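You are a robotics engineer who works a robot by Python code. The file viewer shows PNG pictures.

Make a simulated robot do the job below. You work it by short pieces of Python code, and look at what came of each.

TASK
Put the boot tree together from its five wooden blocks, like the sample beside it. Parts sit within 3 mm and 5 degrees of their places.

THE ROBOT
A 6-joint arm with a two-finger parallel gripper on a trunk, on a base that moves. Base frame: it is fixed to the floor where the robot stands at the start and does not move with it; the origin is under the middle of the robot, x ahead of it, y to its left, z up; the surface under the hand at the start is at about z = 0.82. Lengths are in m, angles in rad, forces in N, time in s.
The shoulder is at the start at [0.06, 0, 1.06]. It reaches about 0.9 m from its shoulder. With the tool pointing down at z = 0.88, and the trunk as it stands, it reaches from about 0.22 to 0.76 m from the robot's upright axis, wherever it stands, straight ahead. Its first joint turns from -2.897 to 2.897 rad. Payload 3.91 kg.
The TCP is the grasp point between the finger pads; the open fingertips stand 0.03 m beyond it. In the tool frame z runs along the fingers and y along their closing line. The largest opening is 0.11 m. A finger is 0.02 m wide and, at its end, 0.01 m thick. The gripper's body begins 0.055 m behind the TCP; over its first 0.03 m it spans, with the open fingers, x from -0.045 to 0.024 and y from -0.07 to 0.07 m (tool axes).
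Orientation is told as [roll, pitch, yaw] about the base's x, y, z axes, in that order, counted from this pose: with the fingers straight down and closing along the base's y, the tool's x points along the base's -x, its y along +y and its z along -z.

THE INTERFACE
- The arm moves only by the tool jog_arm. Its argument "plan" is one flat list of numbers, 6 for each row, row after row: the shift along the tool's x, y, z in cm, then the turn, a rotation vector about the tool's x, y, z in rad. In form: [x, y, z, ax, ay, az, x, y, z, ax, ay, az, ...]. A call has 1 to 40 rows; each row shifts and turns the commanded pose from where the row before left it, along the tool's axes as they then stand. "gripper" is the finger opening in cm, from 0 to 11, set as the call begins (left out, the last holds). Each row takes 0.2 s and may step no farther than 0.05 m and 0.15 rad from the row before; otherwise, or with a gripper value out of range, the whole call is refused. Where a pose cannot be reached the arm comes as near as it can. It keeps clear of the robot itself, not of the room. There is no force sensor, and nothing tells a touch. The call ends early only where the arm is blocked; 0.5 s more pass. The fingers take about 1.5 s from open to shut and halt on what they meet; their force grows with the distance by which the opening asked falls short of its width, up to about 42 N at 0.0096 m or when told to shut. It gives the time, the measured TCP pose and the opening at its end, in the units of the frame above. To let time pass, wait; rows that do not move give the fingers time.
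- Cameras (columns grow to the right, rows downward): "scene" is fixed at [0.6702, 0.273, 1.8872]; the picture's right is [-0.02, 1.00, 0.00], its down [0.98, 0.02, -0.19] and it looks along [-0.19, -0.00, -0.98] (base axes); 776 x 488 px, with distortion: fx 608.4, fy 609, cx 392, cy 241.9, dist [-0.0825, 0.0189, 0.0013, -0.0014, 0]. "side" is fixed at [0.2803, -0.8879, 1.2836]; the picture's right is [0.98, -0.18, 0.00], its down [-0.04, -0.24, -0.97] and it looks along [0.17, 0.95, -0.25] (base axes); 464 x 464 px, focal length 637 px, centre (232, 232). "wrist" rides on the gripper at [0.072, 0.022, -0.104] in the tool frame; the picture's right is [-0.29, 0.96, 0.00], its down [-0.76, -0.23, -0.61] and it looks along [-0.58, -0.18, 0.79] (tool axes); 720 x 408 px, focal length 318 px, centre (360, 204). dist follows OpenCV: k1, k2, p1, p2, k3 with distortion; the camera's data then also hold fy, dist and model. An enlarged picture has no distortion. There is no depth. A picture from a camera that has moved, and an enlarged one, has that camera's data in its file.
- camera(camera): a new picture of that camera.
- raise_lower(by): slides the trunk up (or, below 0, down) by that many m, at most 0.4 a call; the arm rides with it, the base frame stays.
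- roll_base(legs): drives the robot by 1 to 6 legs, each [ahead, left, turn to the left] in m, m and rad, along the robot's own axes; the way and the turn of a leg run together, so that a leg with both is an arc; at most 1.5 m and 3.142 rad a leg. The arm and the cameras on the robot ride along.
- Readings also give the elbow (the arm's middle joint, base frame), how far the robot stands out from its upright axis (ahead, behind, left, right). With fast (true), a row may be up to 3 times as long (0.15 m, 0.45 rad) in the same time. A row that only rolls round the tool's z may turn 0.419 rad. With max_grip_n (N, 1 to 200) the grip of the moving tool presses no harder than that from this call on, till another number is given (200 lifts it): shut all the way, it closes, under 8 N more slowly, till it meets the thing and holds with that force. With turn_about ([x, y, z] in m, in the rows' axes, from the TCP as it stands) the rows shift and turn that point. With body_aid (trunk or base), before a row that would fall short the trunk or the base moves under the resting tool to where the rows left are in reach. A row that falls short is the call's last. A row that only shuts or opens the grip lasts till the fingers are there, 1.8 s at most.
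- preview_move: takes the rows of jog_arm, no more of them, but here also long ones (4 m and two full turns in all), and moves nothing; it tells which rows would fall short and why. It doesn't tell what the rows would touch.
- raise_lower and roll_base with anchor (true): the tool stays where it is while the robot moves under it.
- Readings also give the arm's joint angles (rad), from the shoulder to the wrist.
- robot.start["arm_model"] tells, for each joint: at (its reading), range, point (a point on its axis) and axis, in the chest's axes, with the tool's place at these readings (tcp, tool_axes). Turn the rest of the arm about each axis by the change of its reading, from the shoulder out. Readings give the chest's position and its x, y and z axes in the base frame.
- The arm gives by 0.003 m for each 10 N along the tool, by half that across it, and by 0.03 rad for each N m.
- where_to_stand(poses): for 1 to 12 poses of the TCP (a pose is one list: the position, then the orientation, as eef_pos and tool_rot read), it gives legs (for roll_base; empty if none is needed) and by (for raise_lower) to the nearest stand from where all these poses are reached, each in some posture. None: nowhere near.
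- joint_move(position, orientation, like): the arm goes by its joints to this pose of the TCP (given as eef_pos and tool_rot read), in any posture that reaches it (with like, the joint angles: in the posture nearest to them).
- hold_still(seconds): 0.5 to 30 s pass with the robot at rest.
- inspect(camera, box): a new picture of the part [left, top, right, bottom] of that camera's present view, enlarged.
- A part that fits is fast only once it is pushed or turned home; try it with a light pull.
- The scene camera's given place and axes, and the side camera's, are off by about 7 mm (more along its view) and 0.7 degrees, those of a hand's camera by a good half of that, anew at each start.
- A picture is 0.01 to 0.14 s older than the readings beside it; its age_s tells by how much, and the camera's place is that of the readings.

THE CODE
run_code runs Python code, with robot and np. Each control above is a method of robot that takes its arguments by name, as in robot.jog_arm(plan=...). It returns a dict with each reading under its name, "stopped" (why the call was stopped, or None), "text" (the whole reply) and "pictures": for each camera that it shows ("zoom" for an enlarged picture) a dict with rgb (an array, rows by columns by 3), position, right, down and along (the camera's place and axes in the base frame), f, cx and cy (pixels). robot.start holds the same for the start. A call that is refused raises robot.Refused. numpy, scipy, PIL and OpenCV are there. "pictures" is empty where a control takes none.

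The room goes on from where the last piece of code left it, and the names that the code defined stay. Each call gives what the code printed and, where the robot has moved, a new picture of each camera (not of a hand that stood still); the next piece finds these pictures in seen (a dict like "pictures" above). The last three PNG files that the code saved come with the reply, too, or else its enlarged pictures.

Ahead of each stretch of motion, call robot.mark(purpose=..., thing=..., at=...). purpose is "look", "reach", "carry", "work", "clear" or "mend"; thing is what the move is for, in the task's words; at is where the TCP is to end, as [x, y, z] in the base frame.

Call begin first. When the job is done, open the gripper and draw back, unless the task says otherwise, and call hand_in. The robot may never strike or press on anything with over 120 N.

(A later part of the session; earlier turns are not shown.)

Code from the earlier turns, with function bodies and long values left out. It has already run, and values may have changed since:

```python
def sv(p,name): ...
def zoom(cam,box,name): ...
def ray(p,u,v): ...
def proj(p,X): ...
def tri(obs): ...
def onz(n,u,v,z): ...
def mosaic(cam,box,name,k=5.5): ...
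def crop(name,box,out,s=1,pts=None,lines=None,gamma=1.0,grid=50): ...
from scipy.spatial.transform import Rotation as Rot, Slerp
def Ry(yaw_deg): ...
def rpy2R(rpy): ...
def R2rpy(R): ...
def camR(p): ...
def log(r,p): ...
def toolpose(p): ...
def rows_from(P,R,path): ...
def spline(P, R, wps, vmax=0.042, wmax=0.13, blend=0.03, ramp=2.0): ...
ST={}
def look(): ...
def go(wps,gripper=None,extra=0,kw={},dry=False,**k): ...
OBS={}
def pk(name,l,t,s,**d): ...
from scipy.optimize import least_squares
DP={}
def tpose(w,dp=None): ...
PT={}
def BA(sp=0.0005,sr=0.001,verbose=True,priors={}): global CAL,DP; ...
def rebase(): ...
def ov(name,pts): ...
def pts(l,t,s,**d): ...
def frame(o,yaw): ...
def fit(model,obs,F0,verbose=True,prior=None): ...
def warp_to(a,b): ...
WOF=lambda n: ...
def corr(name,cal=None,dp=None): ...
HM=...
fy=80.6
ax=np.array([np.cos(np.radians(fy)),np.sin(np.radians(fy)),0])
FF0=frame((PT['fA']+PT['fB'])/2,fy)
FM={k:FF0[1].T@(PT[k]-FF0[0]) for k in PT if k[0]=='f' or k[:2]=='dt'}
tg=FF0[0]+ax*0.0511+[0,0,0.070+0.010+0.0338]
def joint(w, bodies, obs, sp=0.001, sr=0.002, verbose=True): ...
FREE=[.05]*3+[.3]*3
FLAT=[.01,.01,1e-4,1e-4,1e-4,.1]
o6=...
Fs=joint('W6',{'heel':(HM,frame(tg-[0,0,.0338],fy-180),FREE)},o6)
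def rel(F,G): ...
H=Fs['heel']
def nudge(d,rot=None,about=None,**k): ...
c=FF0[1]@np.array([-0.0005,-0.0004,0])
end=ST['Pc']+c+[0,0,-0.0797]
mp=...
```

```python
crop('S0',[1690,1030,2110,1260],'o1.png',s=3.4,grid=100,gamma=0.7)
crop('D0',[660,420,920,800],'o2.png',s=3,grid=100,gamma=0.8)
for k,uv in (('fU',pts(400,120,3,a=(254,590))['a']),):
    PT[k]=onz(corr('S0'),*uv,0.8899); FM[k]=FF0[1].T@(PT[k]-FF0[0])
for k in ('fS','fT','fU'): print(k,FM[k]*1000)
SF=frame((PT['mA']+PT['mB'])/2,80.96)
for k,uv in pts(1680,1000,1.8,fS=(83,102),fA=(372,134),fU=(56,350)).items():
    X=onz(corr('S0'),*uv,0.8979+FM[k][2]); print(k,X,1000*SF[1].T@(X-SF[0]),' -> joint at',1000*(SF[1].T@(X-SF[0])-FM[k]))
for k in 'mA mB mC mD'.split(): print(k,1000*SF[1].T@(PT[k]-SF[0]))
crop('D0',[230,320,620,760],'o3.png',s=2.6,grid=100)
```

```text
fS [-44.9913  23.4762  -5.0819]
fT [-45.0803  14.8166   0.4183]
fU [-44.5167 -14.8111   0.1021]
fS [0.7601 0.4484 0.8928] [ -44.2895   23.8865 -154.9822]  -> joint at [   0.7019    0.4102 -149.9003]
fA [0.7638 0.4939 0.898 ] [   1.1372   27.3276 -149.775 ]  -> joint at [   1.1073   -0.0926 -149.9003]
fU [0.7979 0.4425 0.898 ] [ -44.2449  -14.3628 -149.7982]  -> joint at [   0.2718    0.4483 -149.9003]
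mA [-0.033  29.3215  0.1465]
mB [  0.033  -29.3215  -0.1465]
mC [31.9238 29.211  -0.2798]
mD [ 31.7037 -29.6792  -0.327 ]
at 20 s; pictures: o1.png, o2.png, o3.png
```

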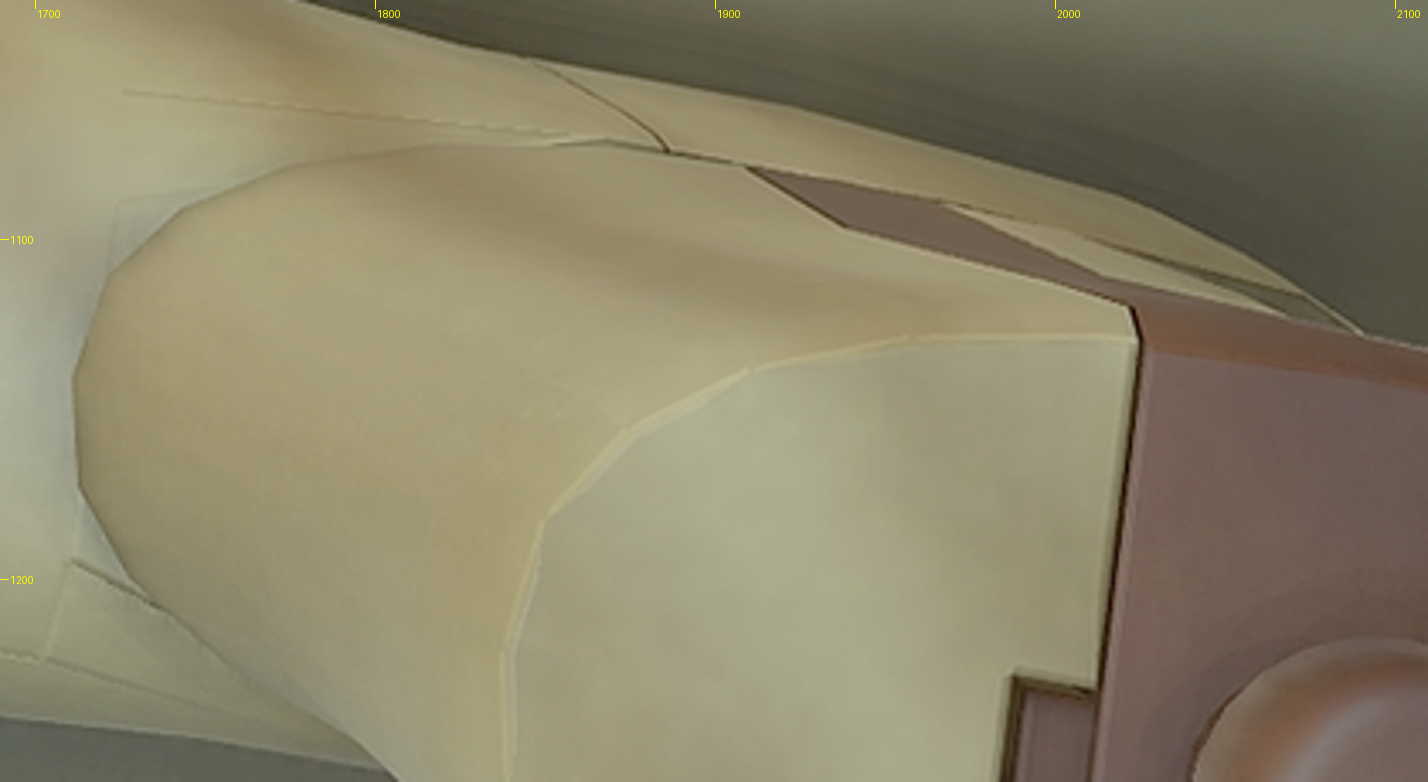

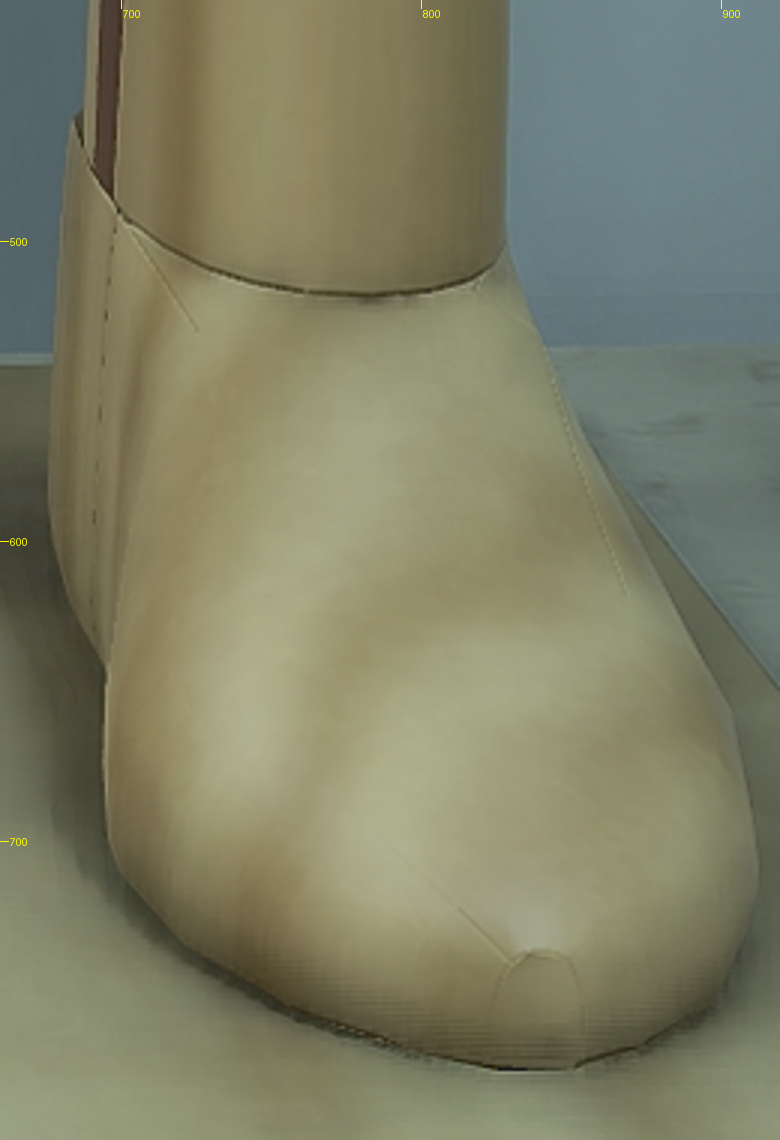

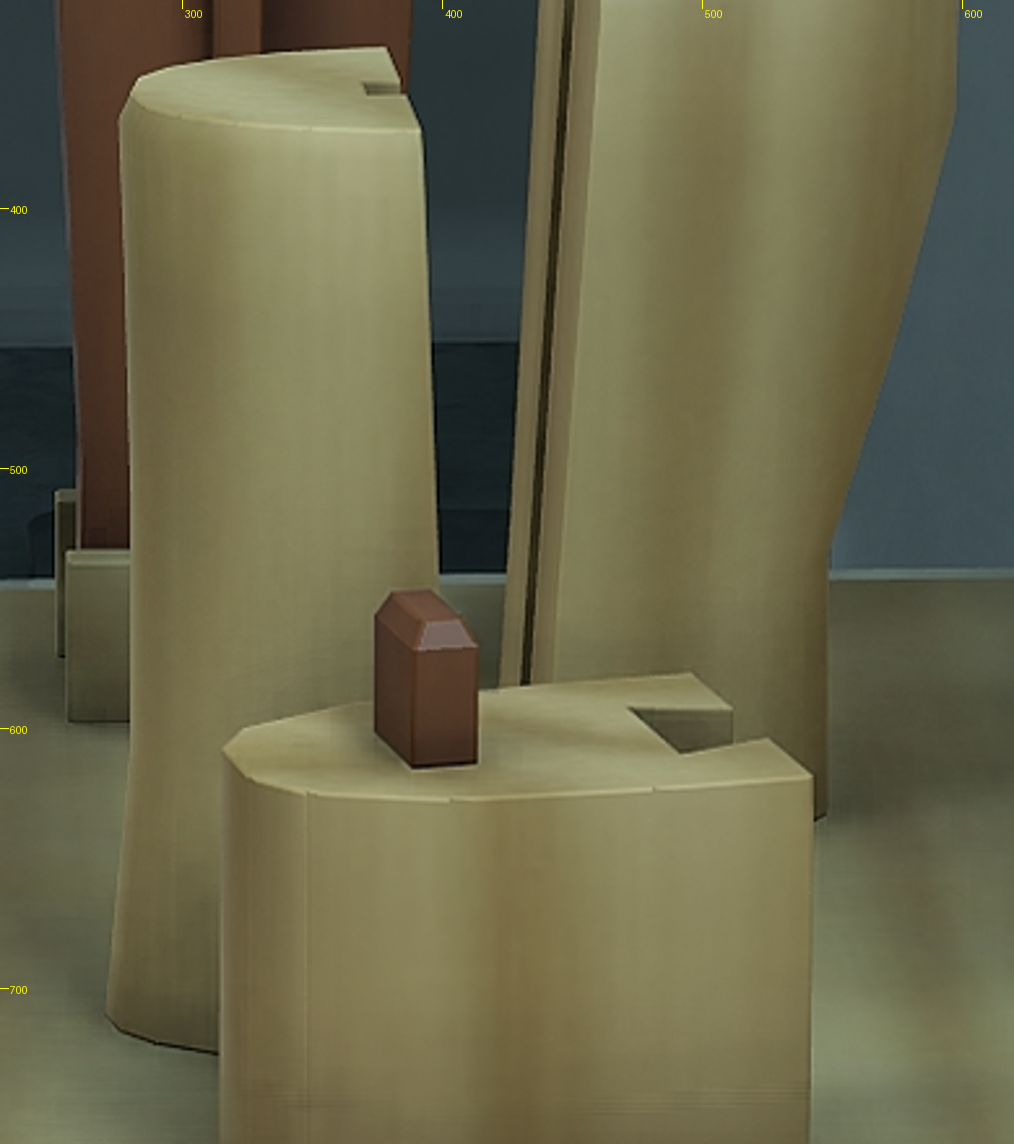

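```python
q=[SF[1].T@(onz(corr('S0'),*uv,0.898)-SF[0])*1000 for uv in pts(1690,1030,3.4,a=(668,152),b=(747,168),c=(945,203),d=(73,378),e=(79,485)).values()]
print(np.array(q))
SH0=frame((PT['sA']+PT['sF'])/2,-8.65)
for k,uv in {k:OBS[('S0',k)] for k in ('sA0','sB0','sE0','sF0')}.items(): PT[k]=onz(corr('S0'),*uv,0.828)
SM={k:SH0[1].T@(PT[k]-SH0[0]) for k in PT if k[0]=='s'}
for k,uv in pts(1220,330,2,p1=(992,74),p2=(1063,75)).items(): print(k,1000*SH0[1].T@(onz(corr('S0'),*uv,SH0[0][2])-SH0[0]))
for k in SM: print(k,(SM[k]*1000).round(1))
def tilt(yaw,axis,deg): return Rot.from_rotvec(np.radians(deg)*np.array(axis)).as_matrix()@Ry(yaw)
# grasp in the shin frame: fingers lean 2.2 deg so that their tips go toward the flat side
Rg_s=Rot.from_euler('y',-2.2,degrees=True).as_matrix()@Ry(-90); Pg_s=np.array([-0.0188,0,-0.012])
Pg=SH0[0]+SH0[1]@Pg_s; Rg=SH0[1]@Rg_s; print(Pg,Rg[:,2])
hov=Pg-Rg[:,2]*0.060
ST['Pc']=ST['Pc']+[0.0009,0.0007,0]
P=ST['Pc']
robot.mark(purpose='clear',thing='heel block',at=(P+[0,0,0.04]).tolist())
r=robot.jog_arm(plan=[0]*6,gripper=2.4); print(r['finger_gap'],r['t'])
robot.mark(purpose='reach',thing='shin block',at=Pg.tolist())
mid=P*0.5+hov*0.5; mid[2]=hov[2]+0.008
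r=go([(P+[0,0,0.05],ST['Rc']),(mid,Ry(-55)),(hov,Rg)],gripper=7.0,vmax=0.035,blend=0.025,ramp=3)
mosaic('wrist',[100,0,620,290],'W9',k=3.5); mosaic('side',[225,150,320,285],'D9g'); mosaic('scene',[200,230,380,320],'S9')
crop('W9',[0,0,1820,1000],'o1.png',s=0.8,grid=100,pts=ov('W9',{k:PT[k] for k in PT if k[0] in 's'}))
mp={k:H[0]+c+[0,0,-0.0797]+H[1]@v for k,v in HM.items() if k in ['hA','hC','hD','hF','v1','v2','v3','v4','v5','v6','ht_s_pm','ht_s_mp']}
mp.update({k:PT[k] for k in ('fS','fT','ft_s_mm','ft_s_pp')})
crop('S9',[300,50,950,450],'o2.png',s=2,grid=100,pts=ov('S9',mp))
```

```text
[[   1.0549   27.2736 -149.8003]
 [   7.8443   27.1334 -149.8003]
 [  24.7937   27.1969 -149.8003]
 [ -46.2349    0.2416 -149.8003]
 [ -44.5221   -8.2816 -149.8003]]
p1 [-40.3439  -9.9466   0.    ]
p2 [-41.838   -0.2525   0.    ]
sA [ -0.  -29.3  -0.1]
sB [ 0.2 -5.2  0.2]
sC [-5.8 -5.1 -0.1]
sD [-5.9  5.1 -0.2]
sE [ 0.2  5.1 -0.1]
sF [ 0.  29.3  0.1]
sA0 [   7.2  -26.8 -150.3]
sB0 [   7.1   -5.2 -150.3]
sE0 [   7.1    5.2 -150.3]
sF0 [   7.1   27.1 -150.3]
[0.5911 0.4402 0.9663] [ 0.038  -0.0058 -0.9993]
0.0244 20.1
rows 17 stopped None t 24.0 gap 0.0701 eef [0.589, 0.4398, 1.0264] [0.034, -0.001, -1.725] trunk [-0.5, 0.09]
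 cmd [0.5888 0.4405 1.0263] [  2.2    0.   -98.65] 
 cam [0.589  0.441  1.0251] [  1.9139  -0.0839 -98.8186]  err mm [ 0.1751  0.4597 -1.1218]
at 24 s; pictures: scene, wrist, side, o1.png, o2.png
```

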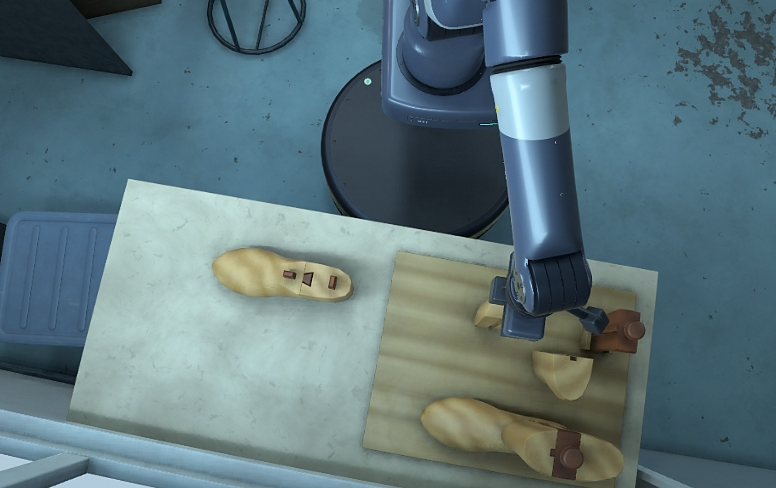

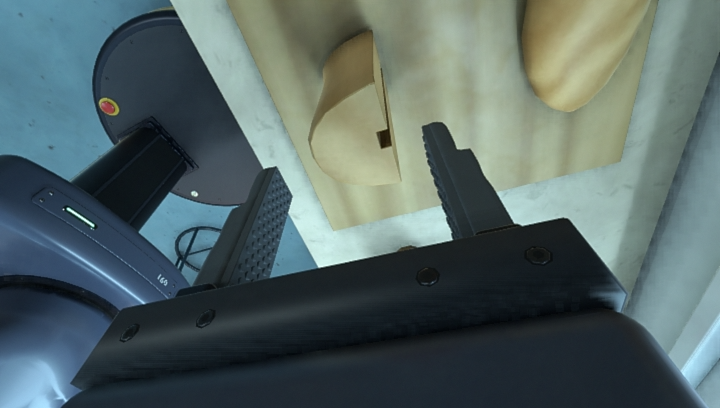

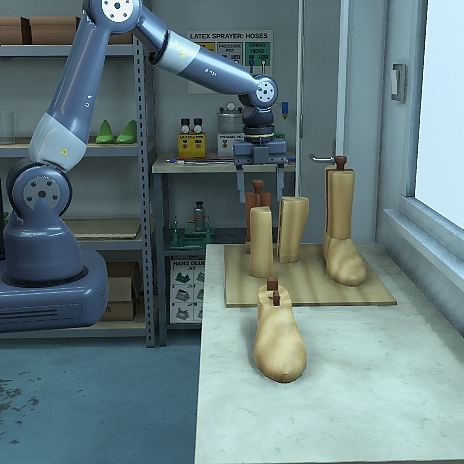

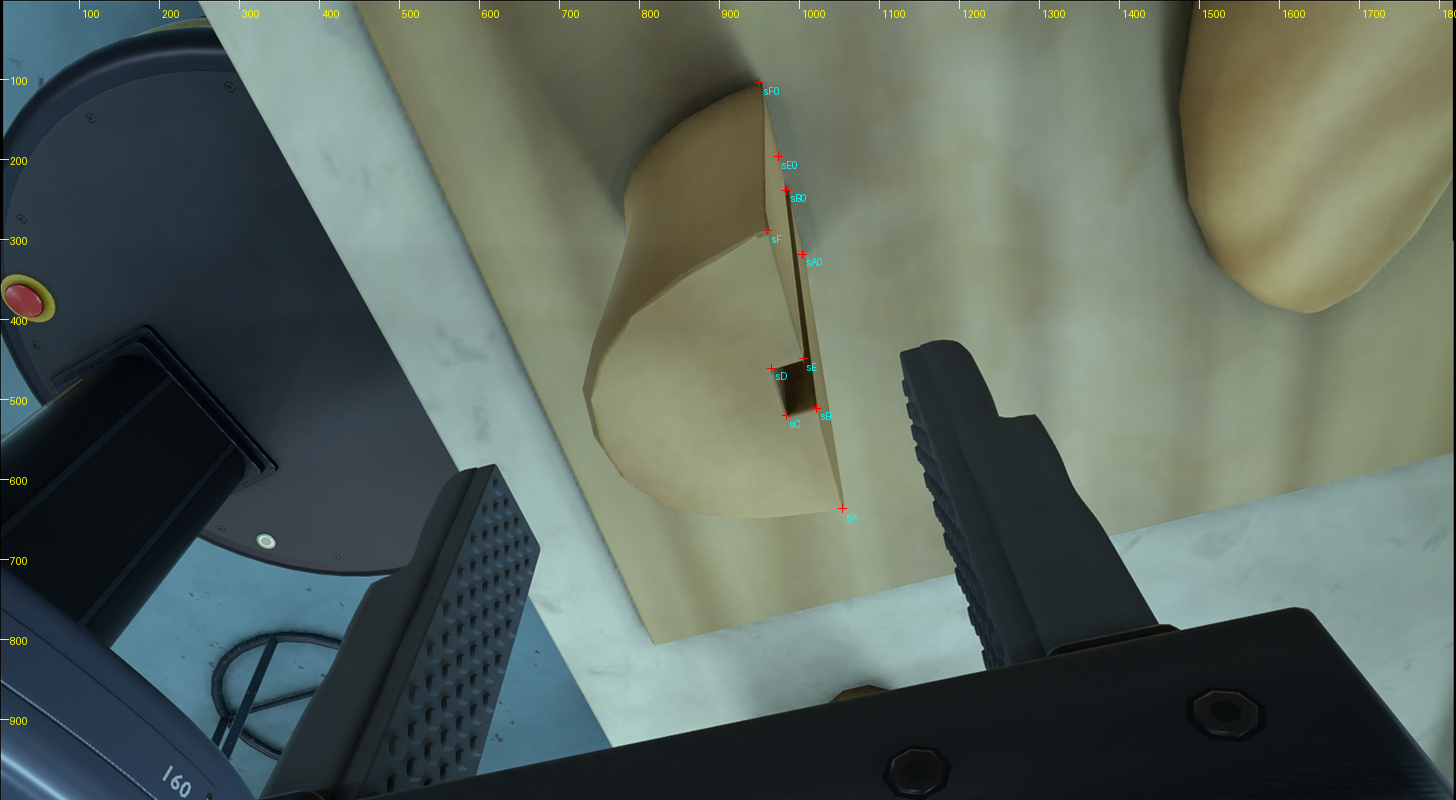

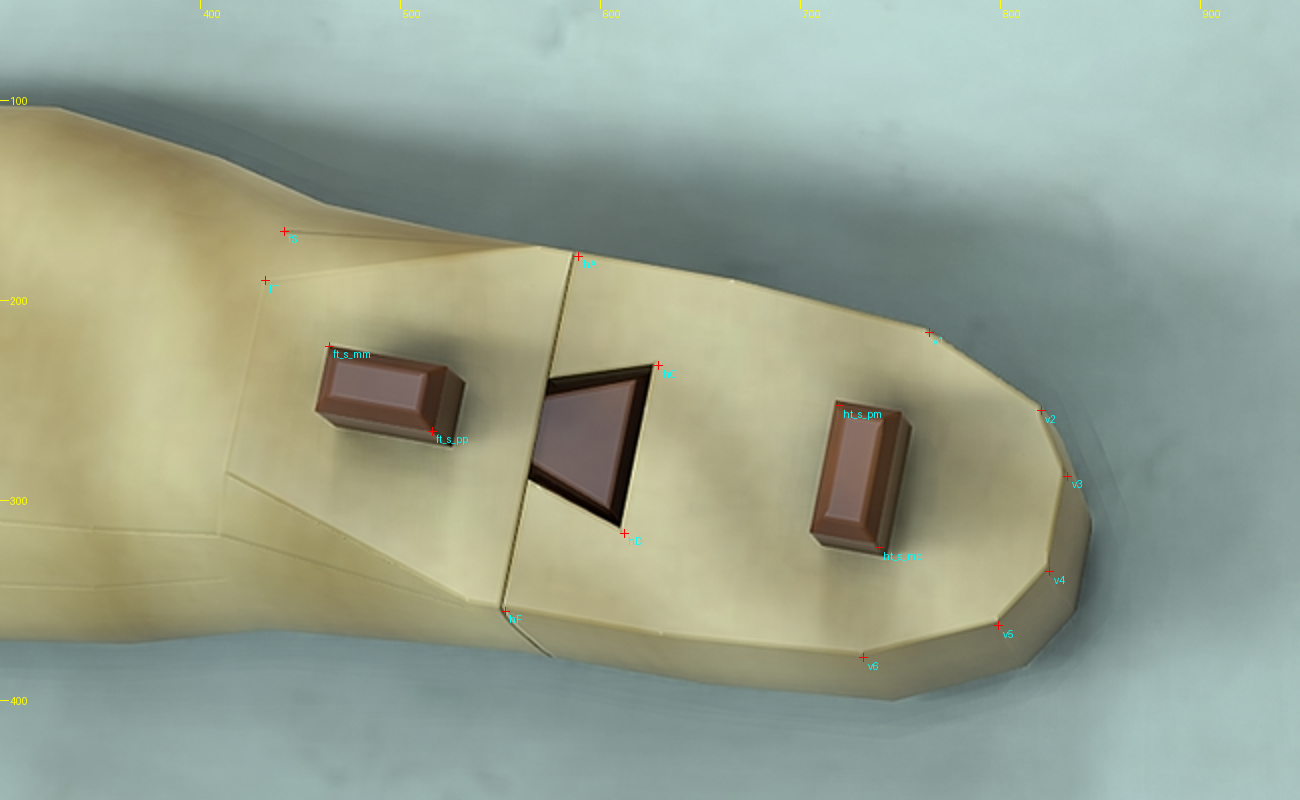

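```python
o9={'W9':pts(0,0,0.8,sF0=(760,84),sF=(767,233),sE=(803,359),sD=(771,369),sC=(785,415),sB=(817,407),sA=(842,508))}
joint('W9',{},o9)
T,R=tpose('W9'); bias=T-ST['Pc']; print(bias)
Pg_s=np.array([-0.0211,0,-0.012]); Pg=SH0[0]+SH0[1]@Pg_s
robot.mark(purpose='reach',thing='shin block',at=Pg.tolist())
r=go([(Pg-bias,Rg)],vmax=0.013,ramp=3)
mosaic('side',[225,180,320,290],'D10g')
crop('D10g',[0,0,520,600],'o2.png',s=1.8,grid=100,pts=ov('D10g',{k:PT[k] for k in ('sA','sF','sA0')}))
```

```text
W9 rms 0.74 {}
tool [ 589.2  441.5 1026.2] [  1.87  -0.08 -98.84] dp [ 0.3  0.5  1.1  0.1  0.7 -0.4] sd [0.1 0.3 0.5 1.3 1.3 1.7]
[ 0.0004  0.001  -0.    ]
rows 8 stopped None t 25.9 gap 0.0701 eef [0.5881, 0.4397, 0.9658] [0.034, -0.001, -1.723] trunk [-0.5, 0.09]
 cmd [0.5884 0.4396 0.9663] [  2.2    0.   -98.65] 
 cam [0.5888 0.4403 0.9661] [  1.889   -0.1494 -98.7773]  err mm [ 0.4911  0.781  -0.2026]
at 26 s; pictures: scene, wrist, side, o2.png
```

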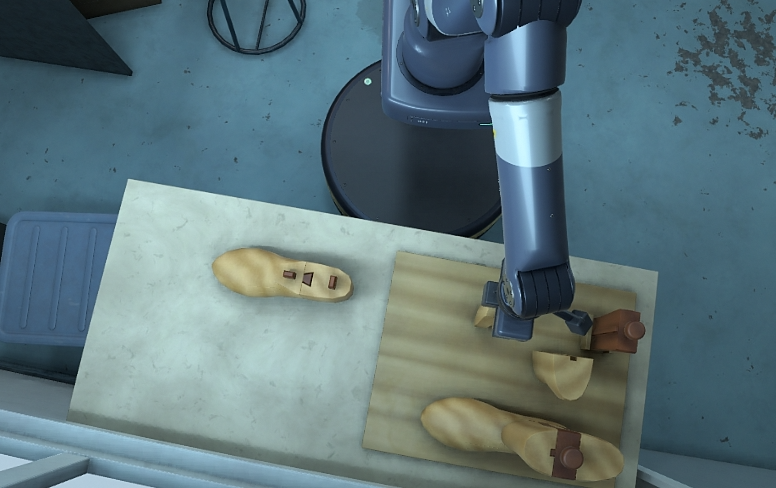

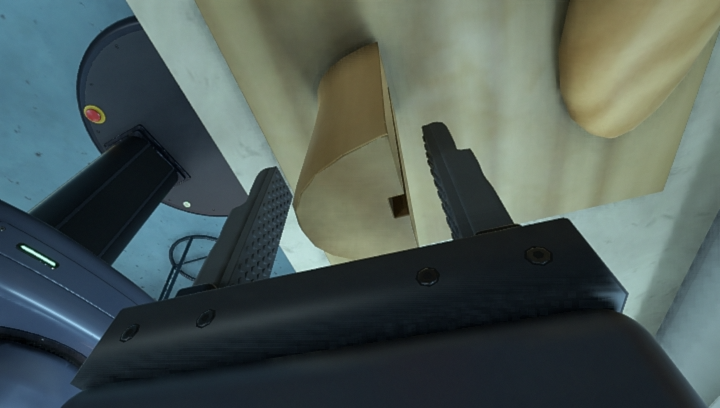

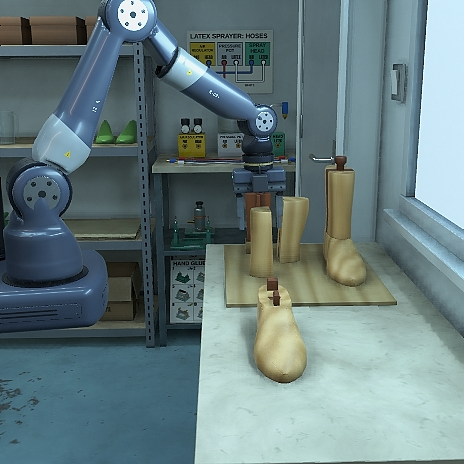

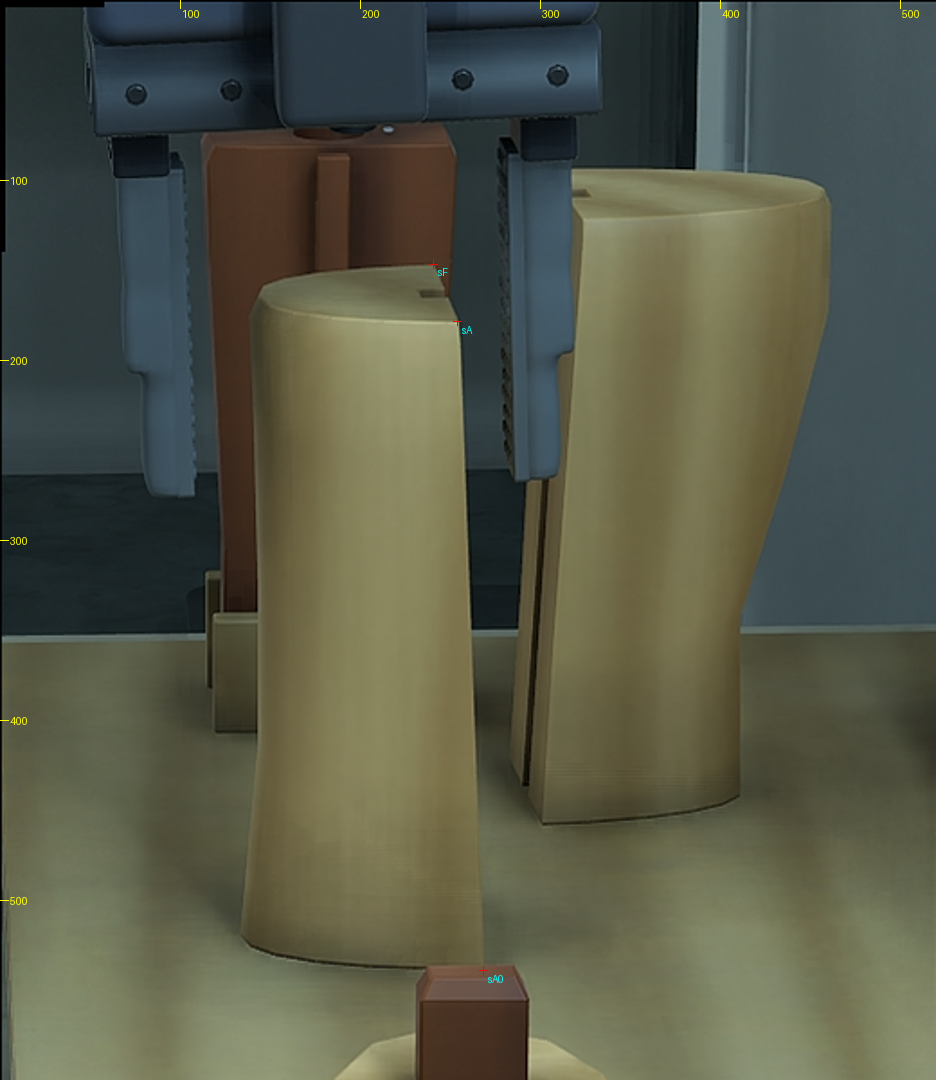

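```python
r=robot.jog_arm(plan=[0]*6,gripper=0); print(r['finger_gap'],r['t'],r['eef_pos'],r['tool_rot'])
mosaic('side',[225,180,320,290],'D11g'); mosaic('wrist',[260,20,460,270],'W11',k=4)
crop('D11g',[0,0,520,600],'o2.png',s=1.8,grid=100,pts=ov('D11g',{k:PT[k] for k in ('sA','sF','sA0')}))
crop('W11',[0,0,800,1000],'o1.png',s=1.1,grid=100,gamma=0.75,pts=ov('W11',{k:PT[k] for k in SM}))
```

```text
0.0446 27.1 [0.588, 0.4401, 0.9654] [0.039, 0.0, -1.723]
at 27 s; pictures: scene, wrist, side, o2.png, o1.png
```

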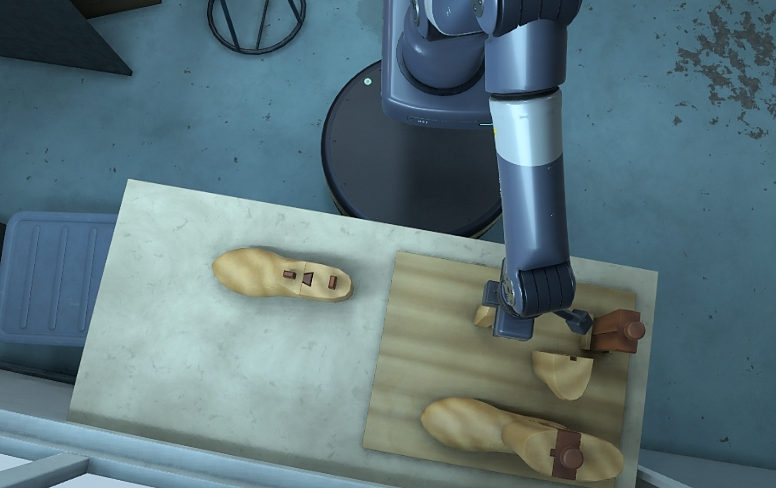

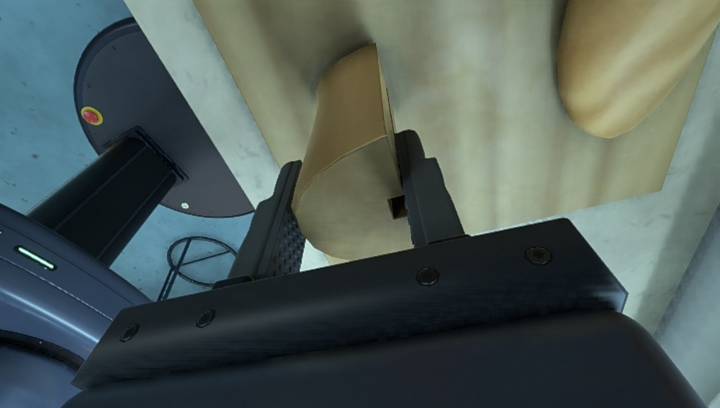

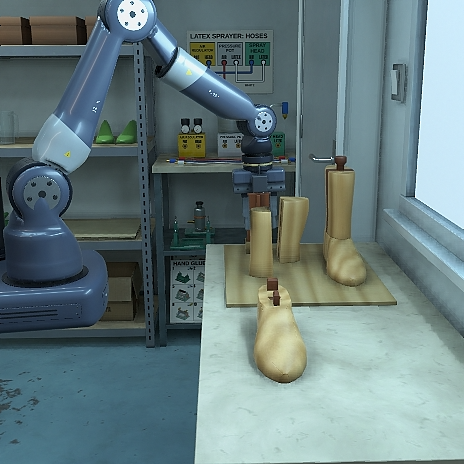

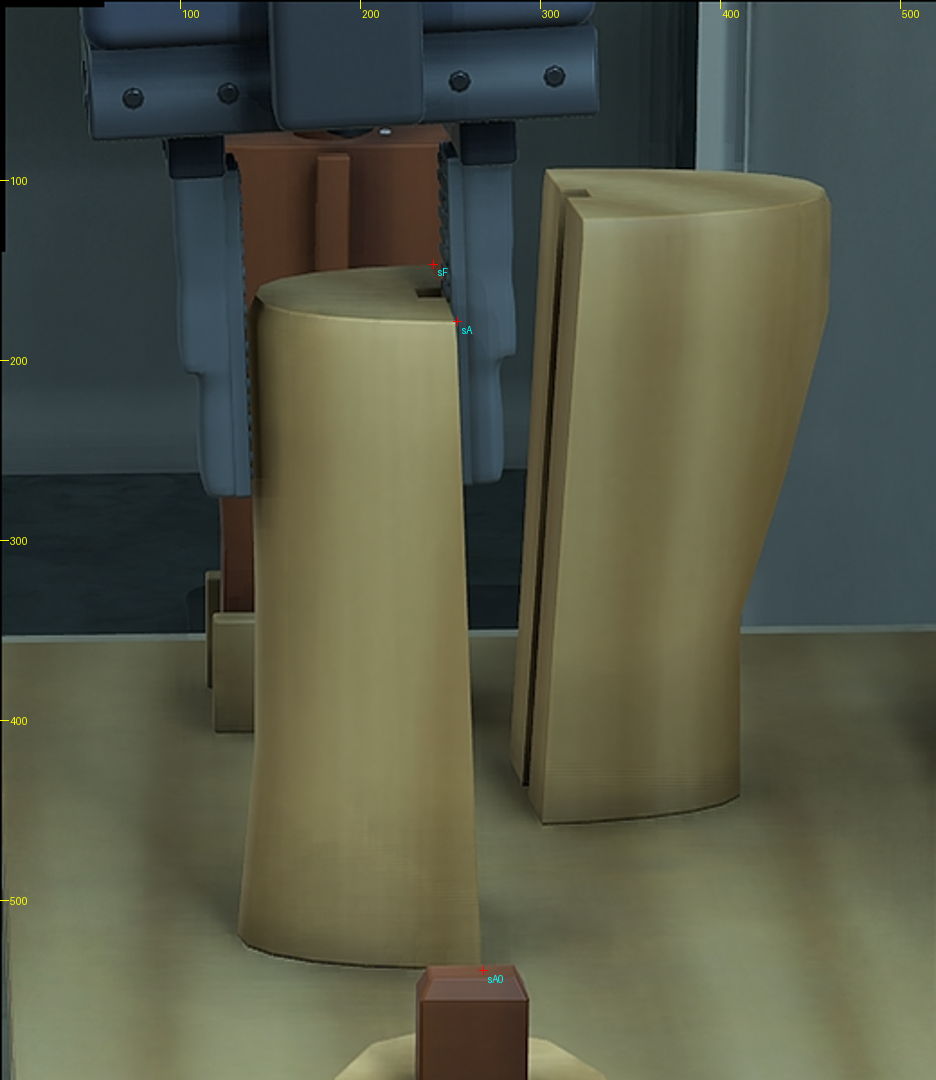

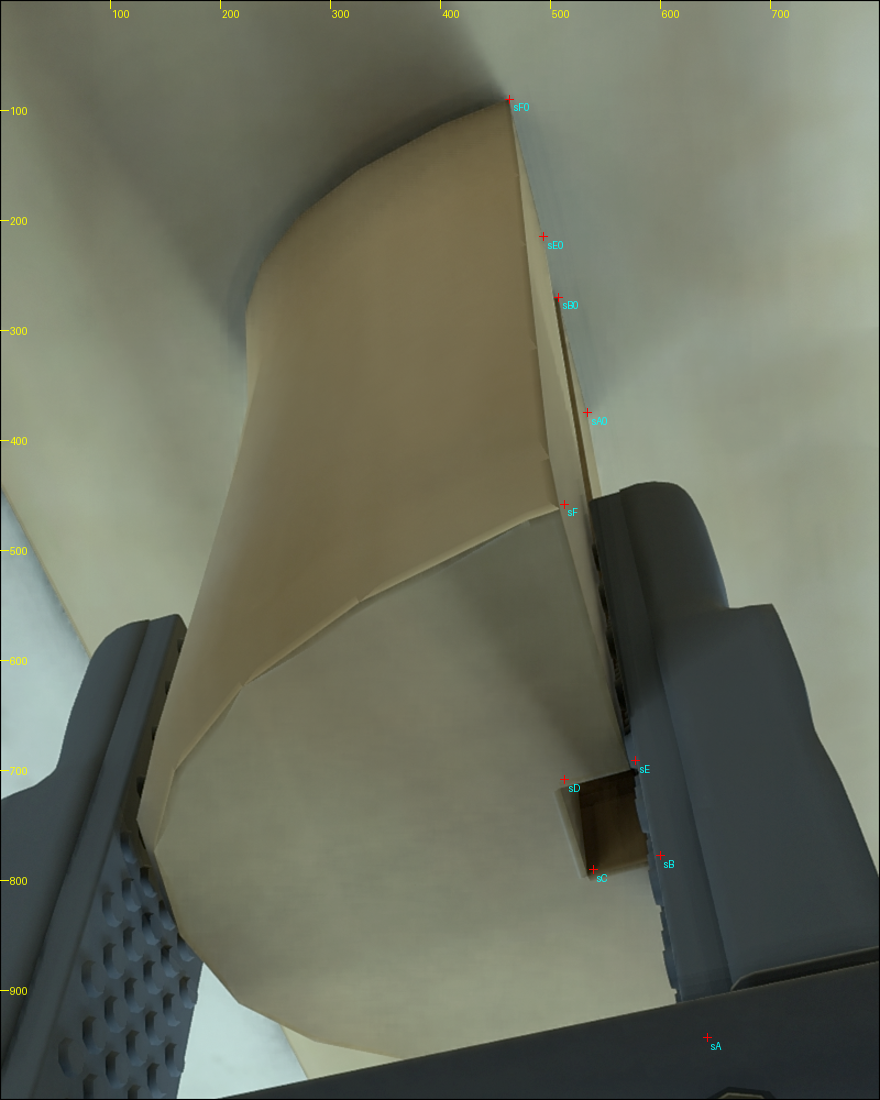

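```python
ShT=(FF0[0]+FF0[1]@np.array([-0.0005,0,0.150]),FF0[1])
Pt=ShT[0]+ShT[1]@Pg_s; Rt=ShT[1]@Rg_s
hov=Pt+[0,0,0.030]-np.array([0.0003,0.0007,0])
P=ST['Pc']
robot.mark(purpose='carry',thing='shin block',at=Pt.tolist())
m1=P*0.6+hov*0.4; m1[2]=hov[2]+0.018
m2=hov+[0.002,0.012,0.018]
sl=Slerp([0,1],Rot.from_matrix([Rg,Rt]))
r=go([(P+[0,0,0.035],Rg),(m1,sl(0.45).as_matrix()),(m2,Rt),(hov,Rt)],vmax=0.03,blend=0.02,ramp=4)
mosaic('side',[235,175,320,330],'D12g'); mosaic('wrist',[240,0,460,270],'W12',k=4)
crop('D12g',[0,100,460,850],'o2.png',s=1.7,grid=100)
crop('W12',[0,0,880,1080],'o1.png',s=1.2,grid=100,gamma=0.75)
```

```text
rows 18 stopped None t 31.3 gap 0.0448 eef [0.5384, 0.0994, 1.057] [0.041, 0.0, -0.159] trunk [-0.5, 0.09]
 cmd [0.538  0.0997 1.0578] [ 2.2  0.  -9.4] 
 cam [0.5373 0.0999 1.0564] [ 2.3529 -0.0201 -9.0492]  err mm [-0.6499  0.1889 -1.3674]
at 31 s; pictures: scene, wrist, side, o2.png, o1.png
```

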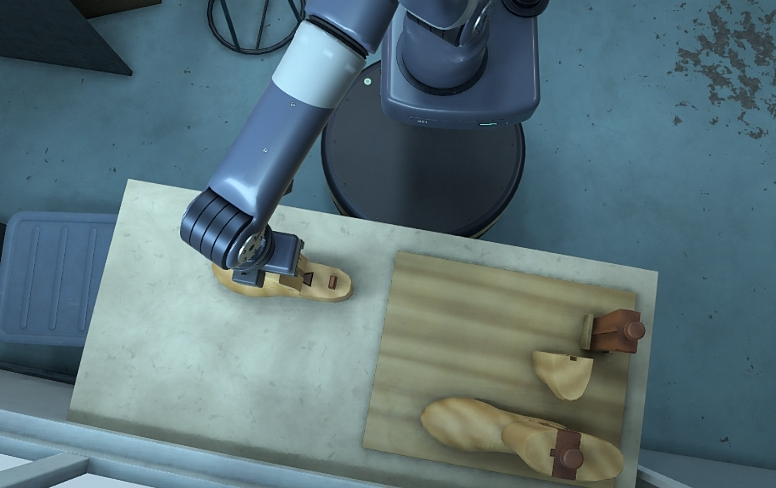

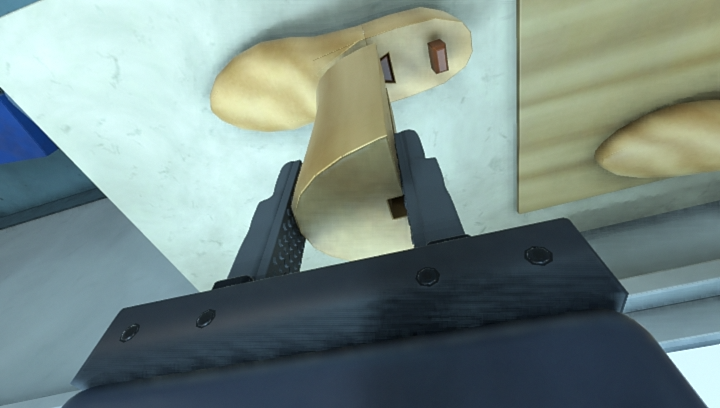

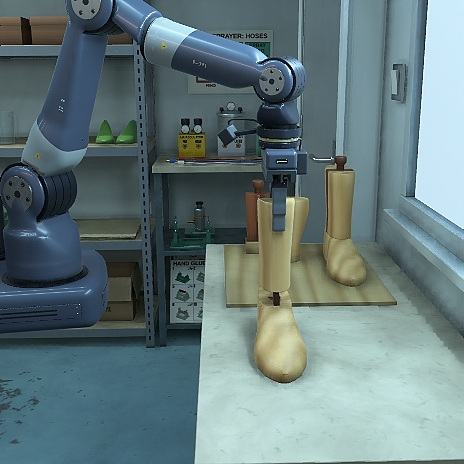

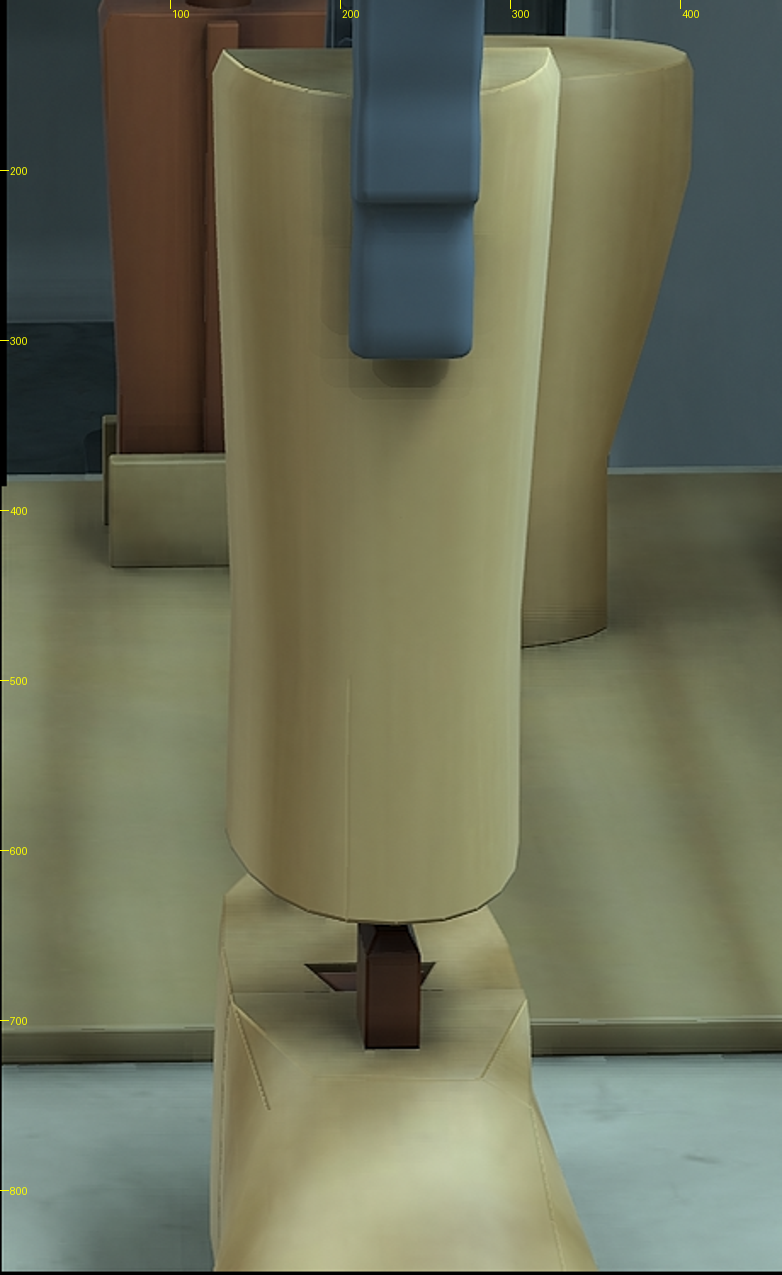

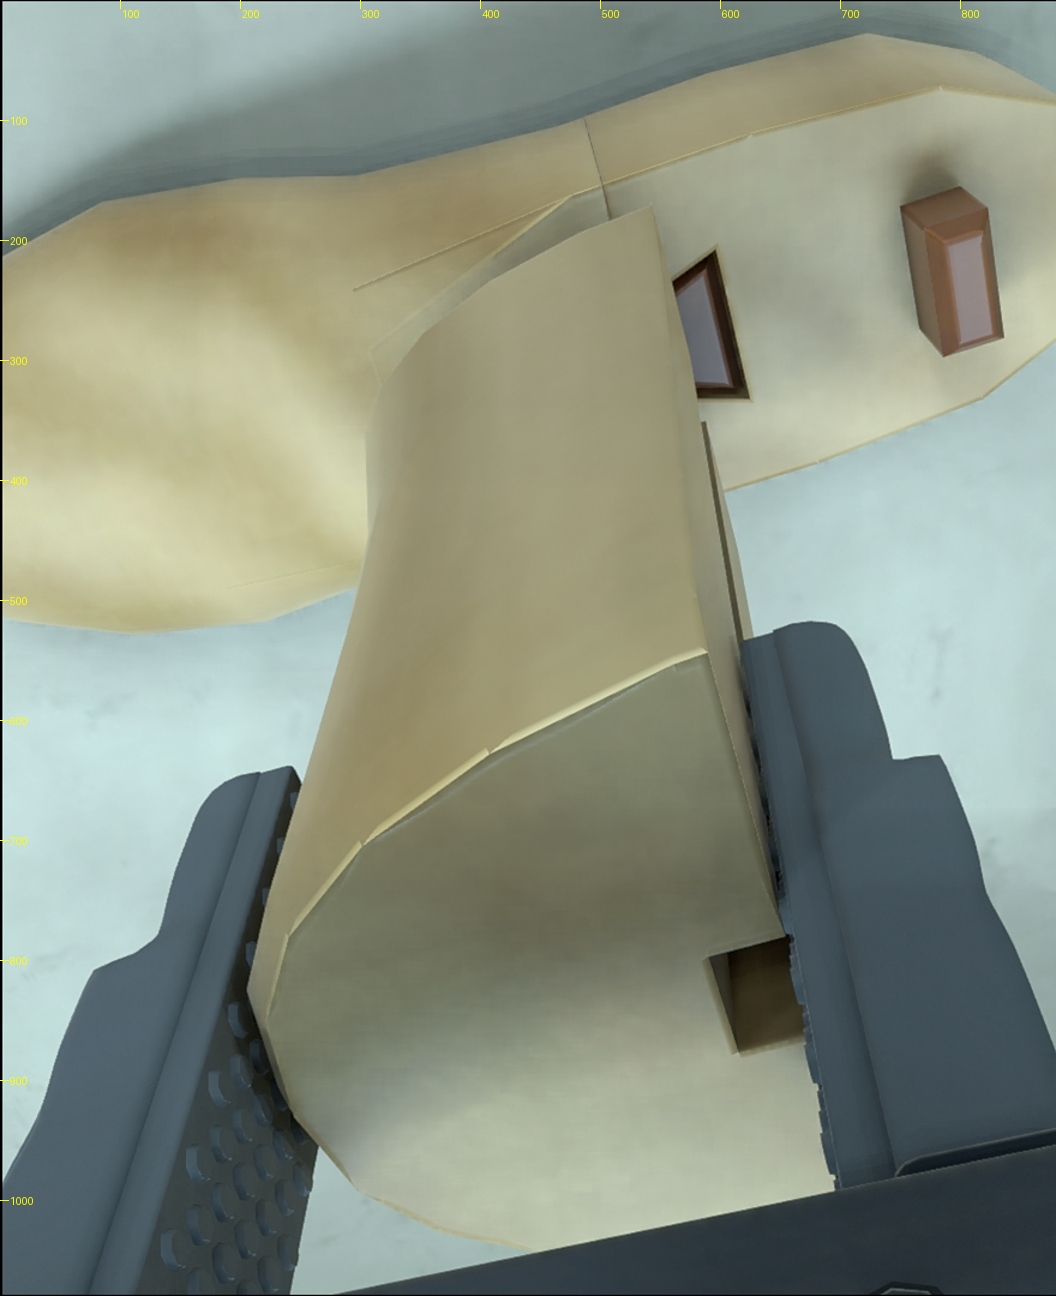

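```python
s9=pts(300,50,2,hA=(574,252),hC=(654,364),hD=(620,528),hF=(502,608),ht_s_pm=(836,401),ht_s_mm=(902,412),ht_s_mp=(878,543),ht_s_pp=(810,533),v1=(928,328),v6=(863,653),v5=(997,622))
HP=fit(HM,{'S9':s9},frame(FF0[0]+ax*0.0511,fy-180),prior=FLAT); print(rel(HP,FF0))
mosaic('scene',[250,235,380,315],'S12')
mp={k:ShT[0]+[0,0,0.03]+ShT[1]@v for k,v in SM.items()}
crop('S12',[0,0,720,440],'o1.png',s=2,grid=100,pts=ov('S12',mp))
PT['ft_b_pm']=FF0[0]+FF0[1]@np.array([-0.0298,-0.0049,0.0002])
o12={'W12':pts(0,0,1.2,fS=(353,290),fT=(369,351),fA=(601,185),hC=(716,246),hD=(751,400),v1=(940,87),ht_b_pm=(900,206),ht_b_mm=(961,186),ht_s_pp=(944,356),ht_s_mp=(1004,337),sF0=(652,205),sF=(707,654),sD=(704,958),sC=(736,1054),sB0=(704,421)),
'D12g':pts(0,100,1.7,sF=(224,49),sA=(549,47),sF0=(225,829),fA=(231,993),fB=(526,989),ft_b_mm=(365,1048),ft_b_pm=(420,1047))}
Fs=joint('W12',{'shin':(SM,(ShT[0]+[0,0,0.03],ShT[1]),FREE),'heel':(HM,HP,[2e-4]*3+[2e-3]*3)},o12)
def report(F,G,**d):
    print('rel',rel(F,G))
    for nm,v in d.items(): print(nm,(1000*G[1].T@(F[0]+F[1]@v-G[0])).round(2))
report(Fs['shin'],FF0,mortise=[-0.0205,0,-0.150],flatbot=[0.0071,0,-0.150])
```

```text
['S9'] o [549.6 171.9 889.8] rpy [ -0.    -0.   -99.13] rms 0.56 sd [0.1 0.1 0.1 0.1 0.1 3.2]
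(array([50.77,  0.51,  0.01]), array([  -0.  ,   -0.  , -179.73]))
W12 rms 0.66 {}
D12g rms 0.7 {}
tool [ 537.9   99.5 1057. ] [ 2.38  0.04 -9.11] dp [ 0.6 -0.3  0.6  0.6  1.  -1. ] sd [0.2 0.3 0.3 1.8 1.3 1.6]
shin [ 540.9  120.2 1070.2] [ 0.23 -0.24 80.41] sd [0.2 0.4 0.2 2.  1.5 3.5]
heel [549.6 171.9 889.8] [  0.02  -0.01 -99.11] sd [0.1 0.1 0.2 2.  2.  1.8]
rel (array([ -1.66,   0.61, 180.39]), array([ 0.23, -0.24, -0.19]))
mortise [-21.54   1.27  30.31]
flatbot [ 6.06  1.18 30.42]
at 31 s; pictures: o1.png
```

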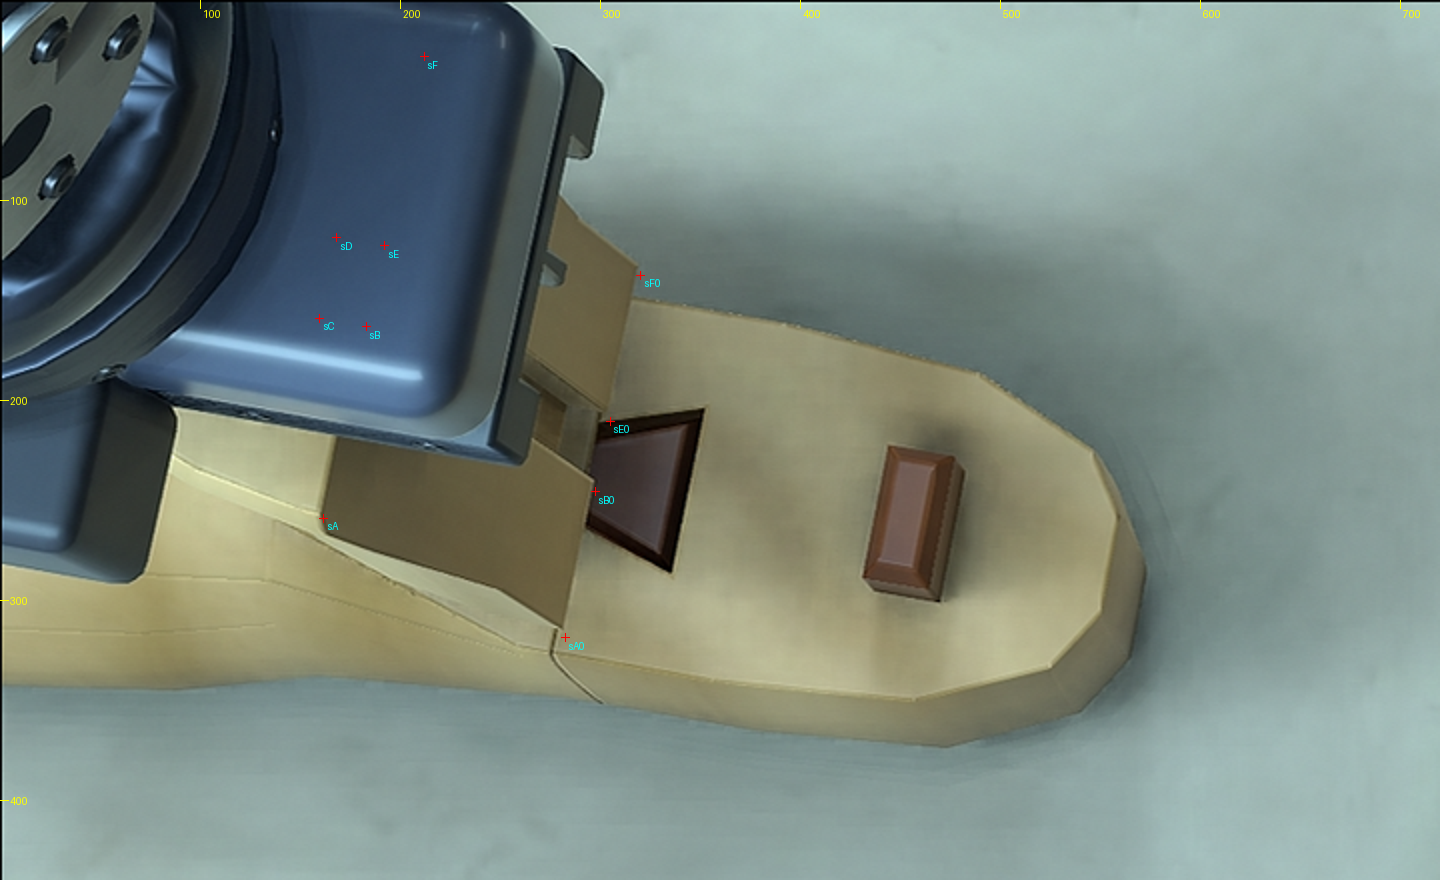

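```python
c=FF0[1]@np.array([0.00055,-0.00127,0]); S12=Fs['shin']
robot.mark(purpose='carry',thing='shin block',at=(ST['Pc']+c+[0,0,-0.0305]).tolist())
r=go([nudge(c+[0,0,-0.004]),nudge(c+[0,0,-0.016])],vmax=0.004,blend=0.002)
mosaic('side',[235,255,320,340],'D13g'); mosaic('scene',[250,235,380,315],'S13')
mp={k:S12[0]+c+[0,0,-0.016]+S12[1]@v for k,v in SM.items()}; mp.update({k:PT[k] for k in ('fA','fB','fS','ft_b_mm')}); mp.update({k:HP[0]+HP[1]@HM[k] for k in ('hF','v1','v6','hD')})
crop('S13',[0,0,720,440],'o1.png',s=2,grid=100,pts=ov('S13',mp))
crop('D13g',[0,0,460,460],'o2.png',s=2,grid=100,pts=ov('D13g',mp))
```

```text
rows 7 stopped None t 33.2 gap 0.0448 eef [0.5392, 0.1001, 1.0421] [0.041, 0.004, -0.16] trunk [-0.5, 0.09]
 cmd [0.5393 0.1    1.0418] [ 2.2  0.  -9.4] 
 cam [0.5398 0.1004 1.0411] [ 2.3447  0.1897 -9.3169]  err mm [ 0.4924  0.3793 -0.7299]
at 33 s; pictures: scene, wrist, side, o1.png, o2.png
```

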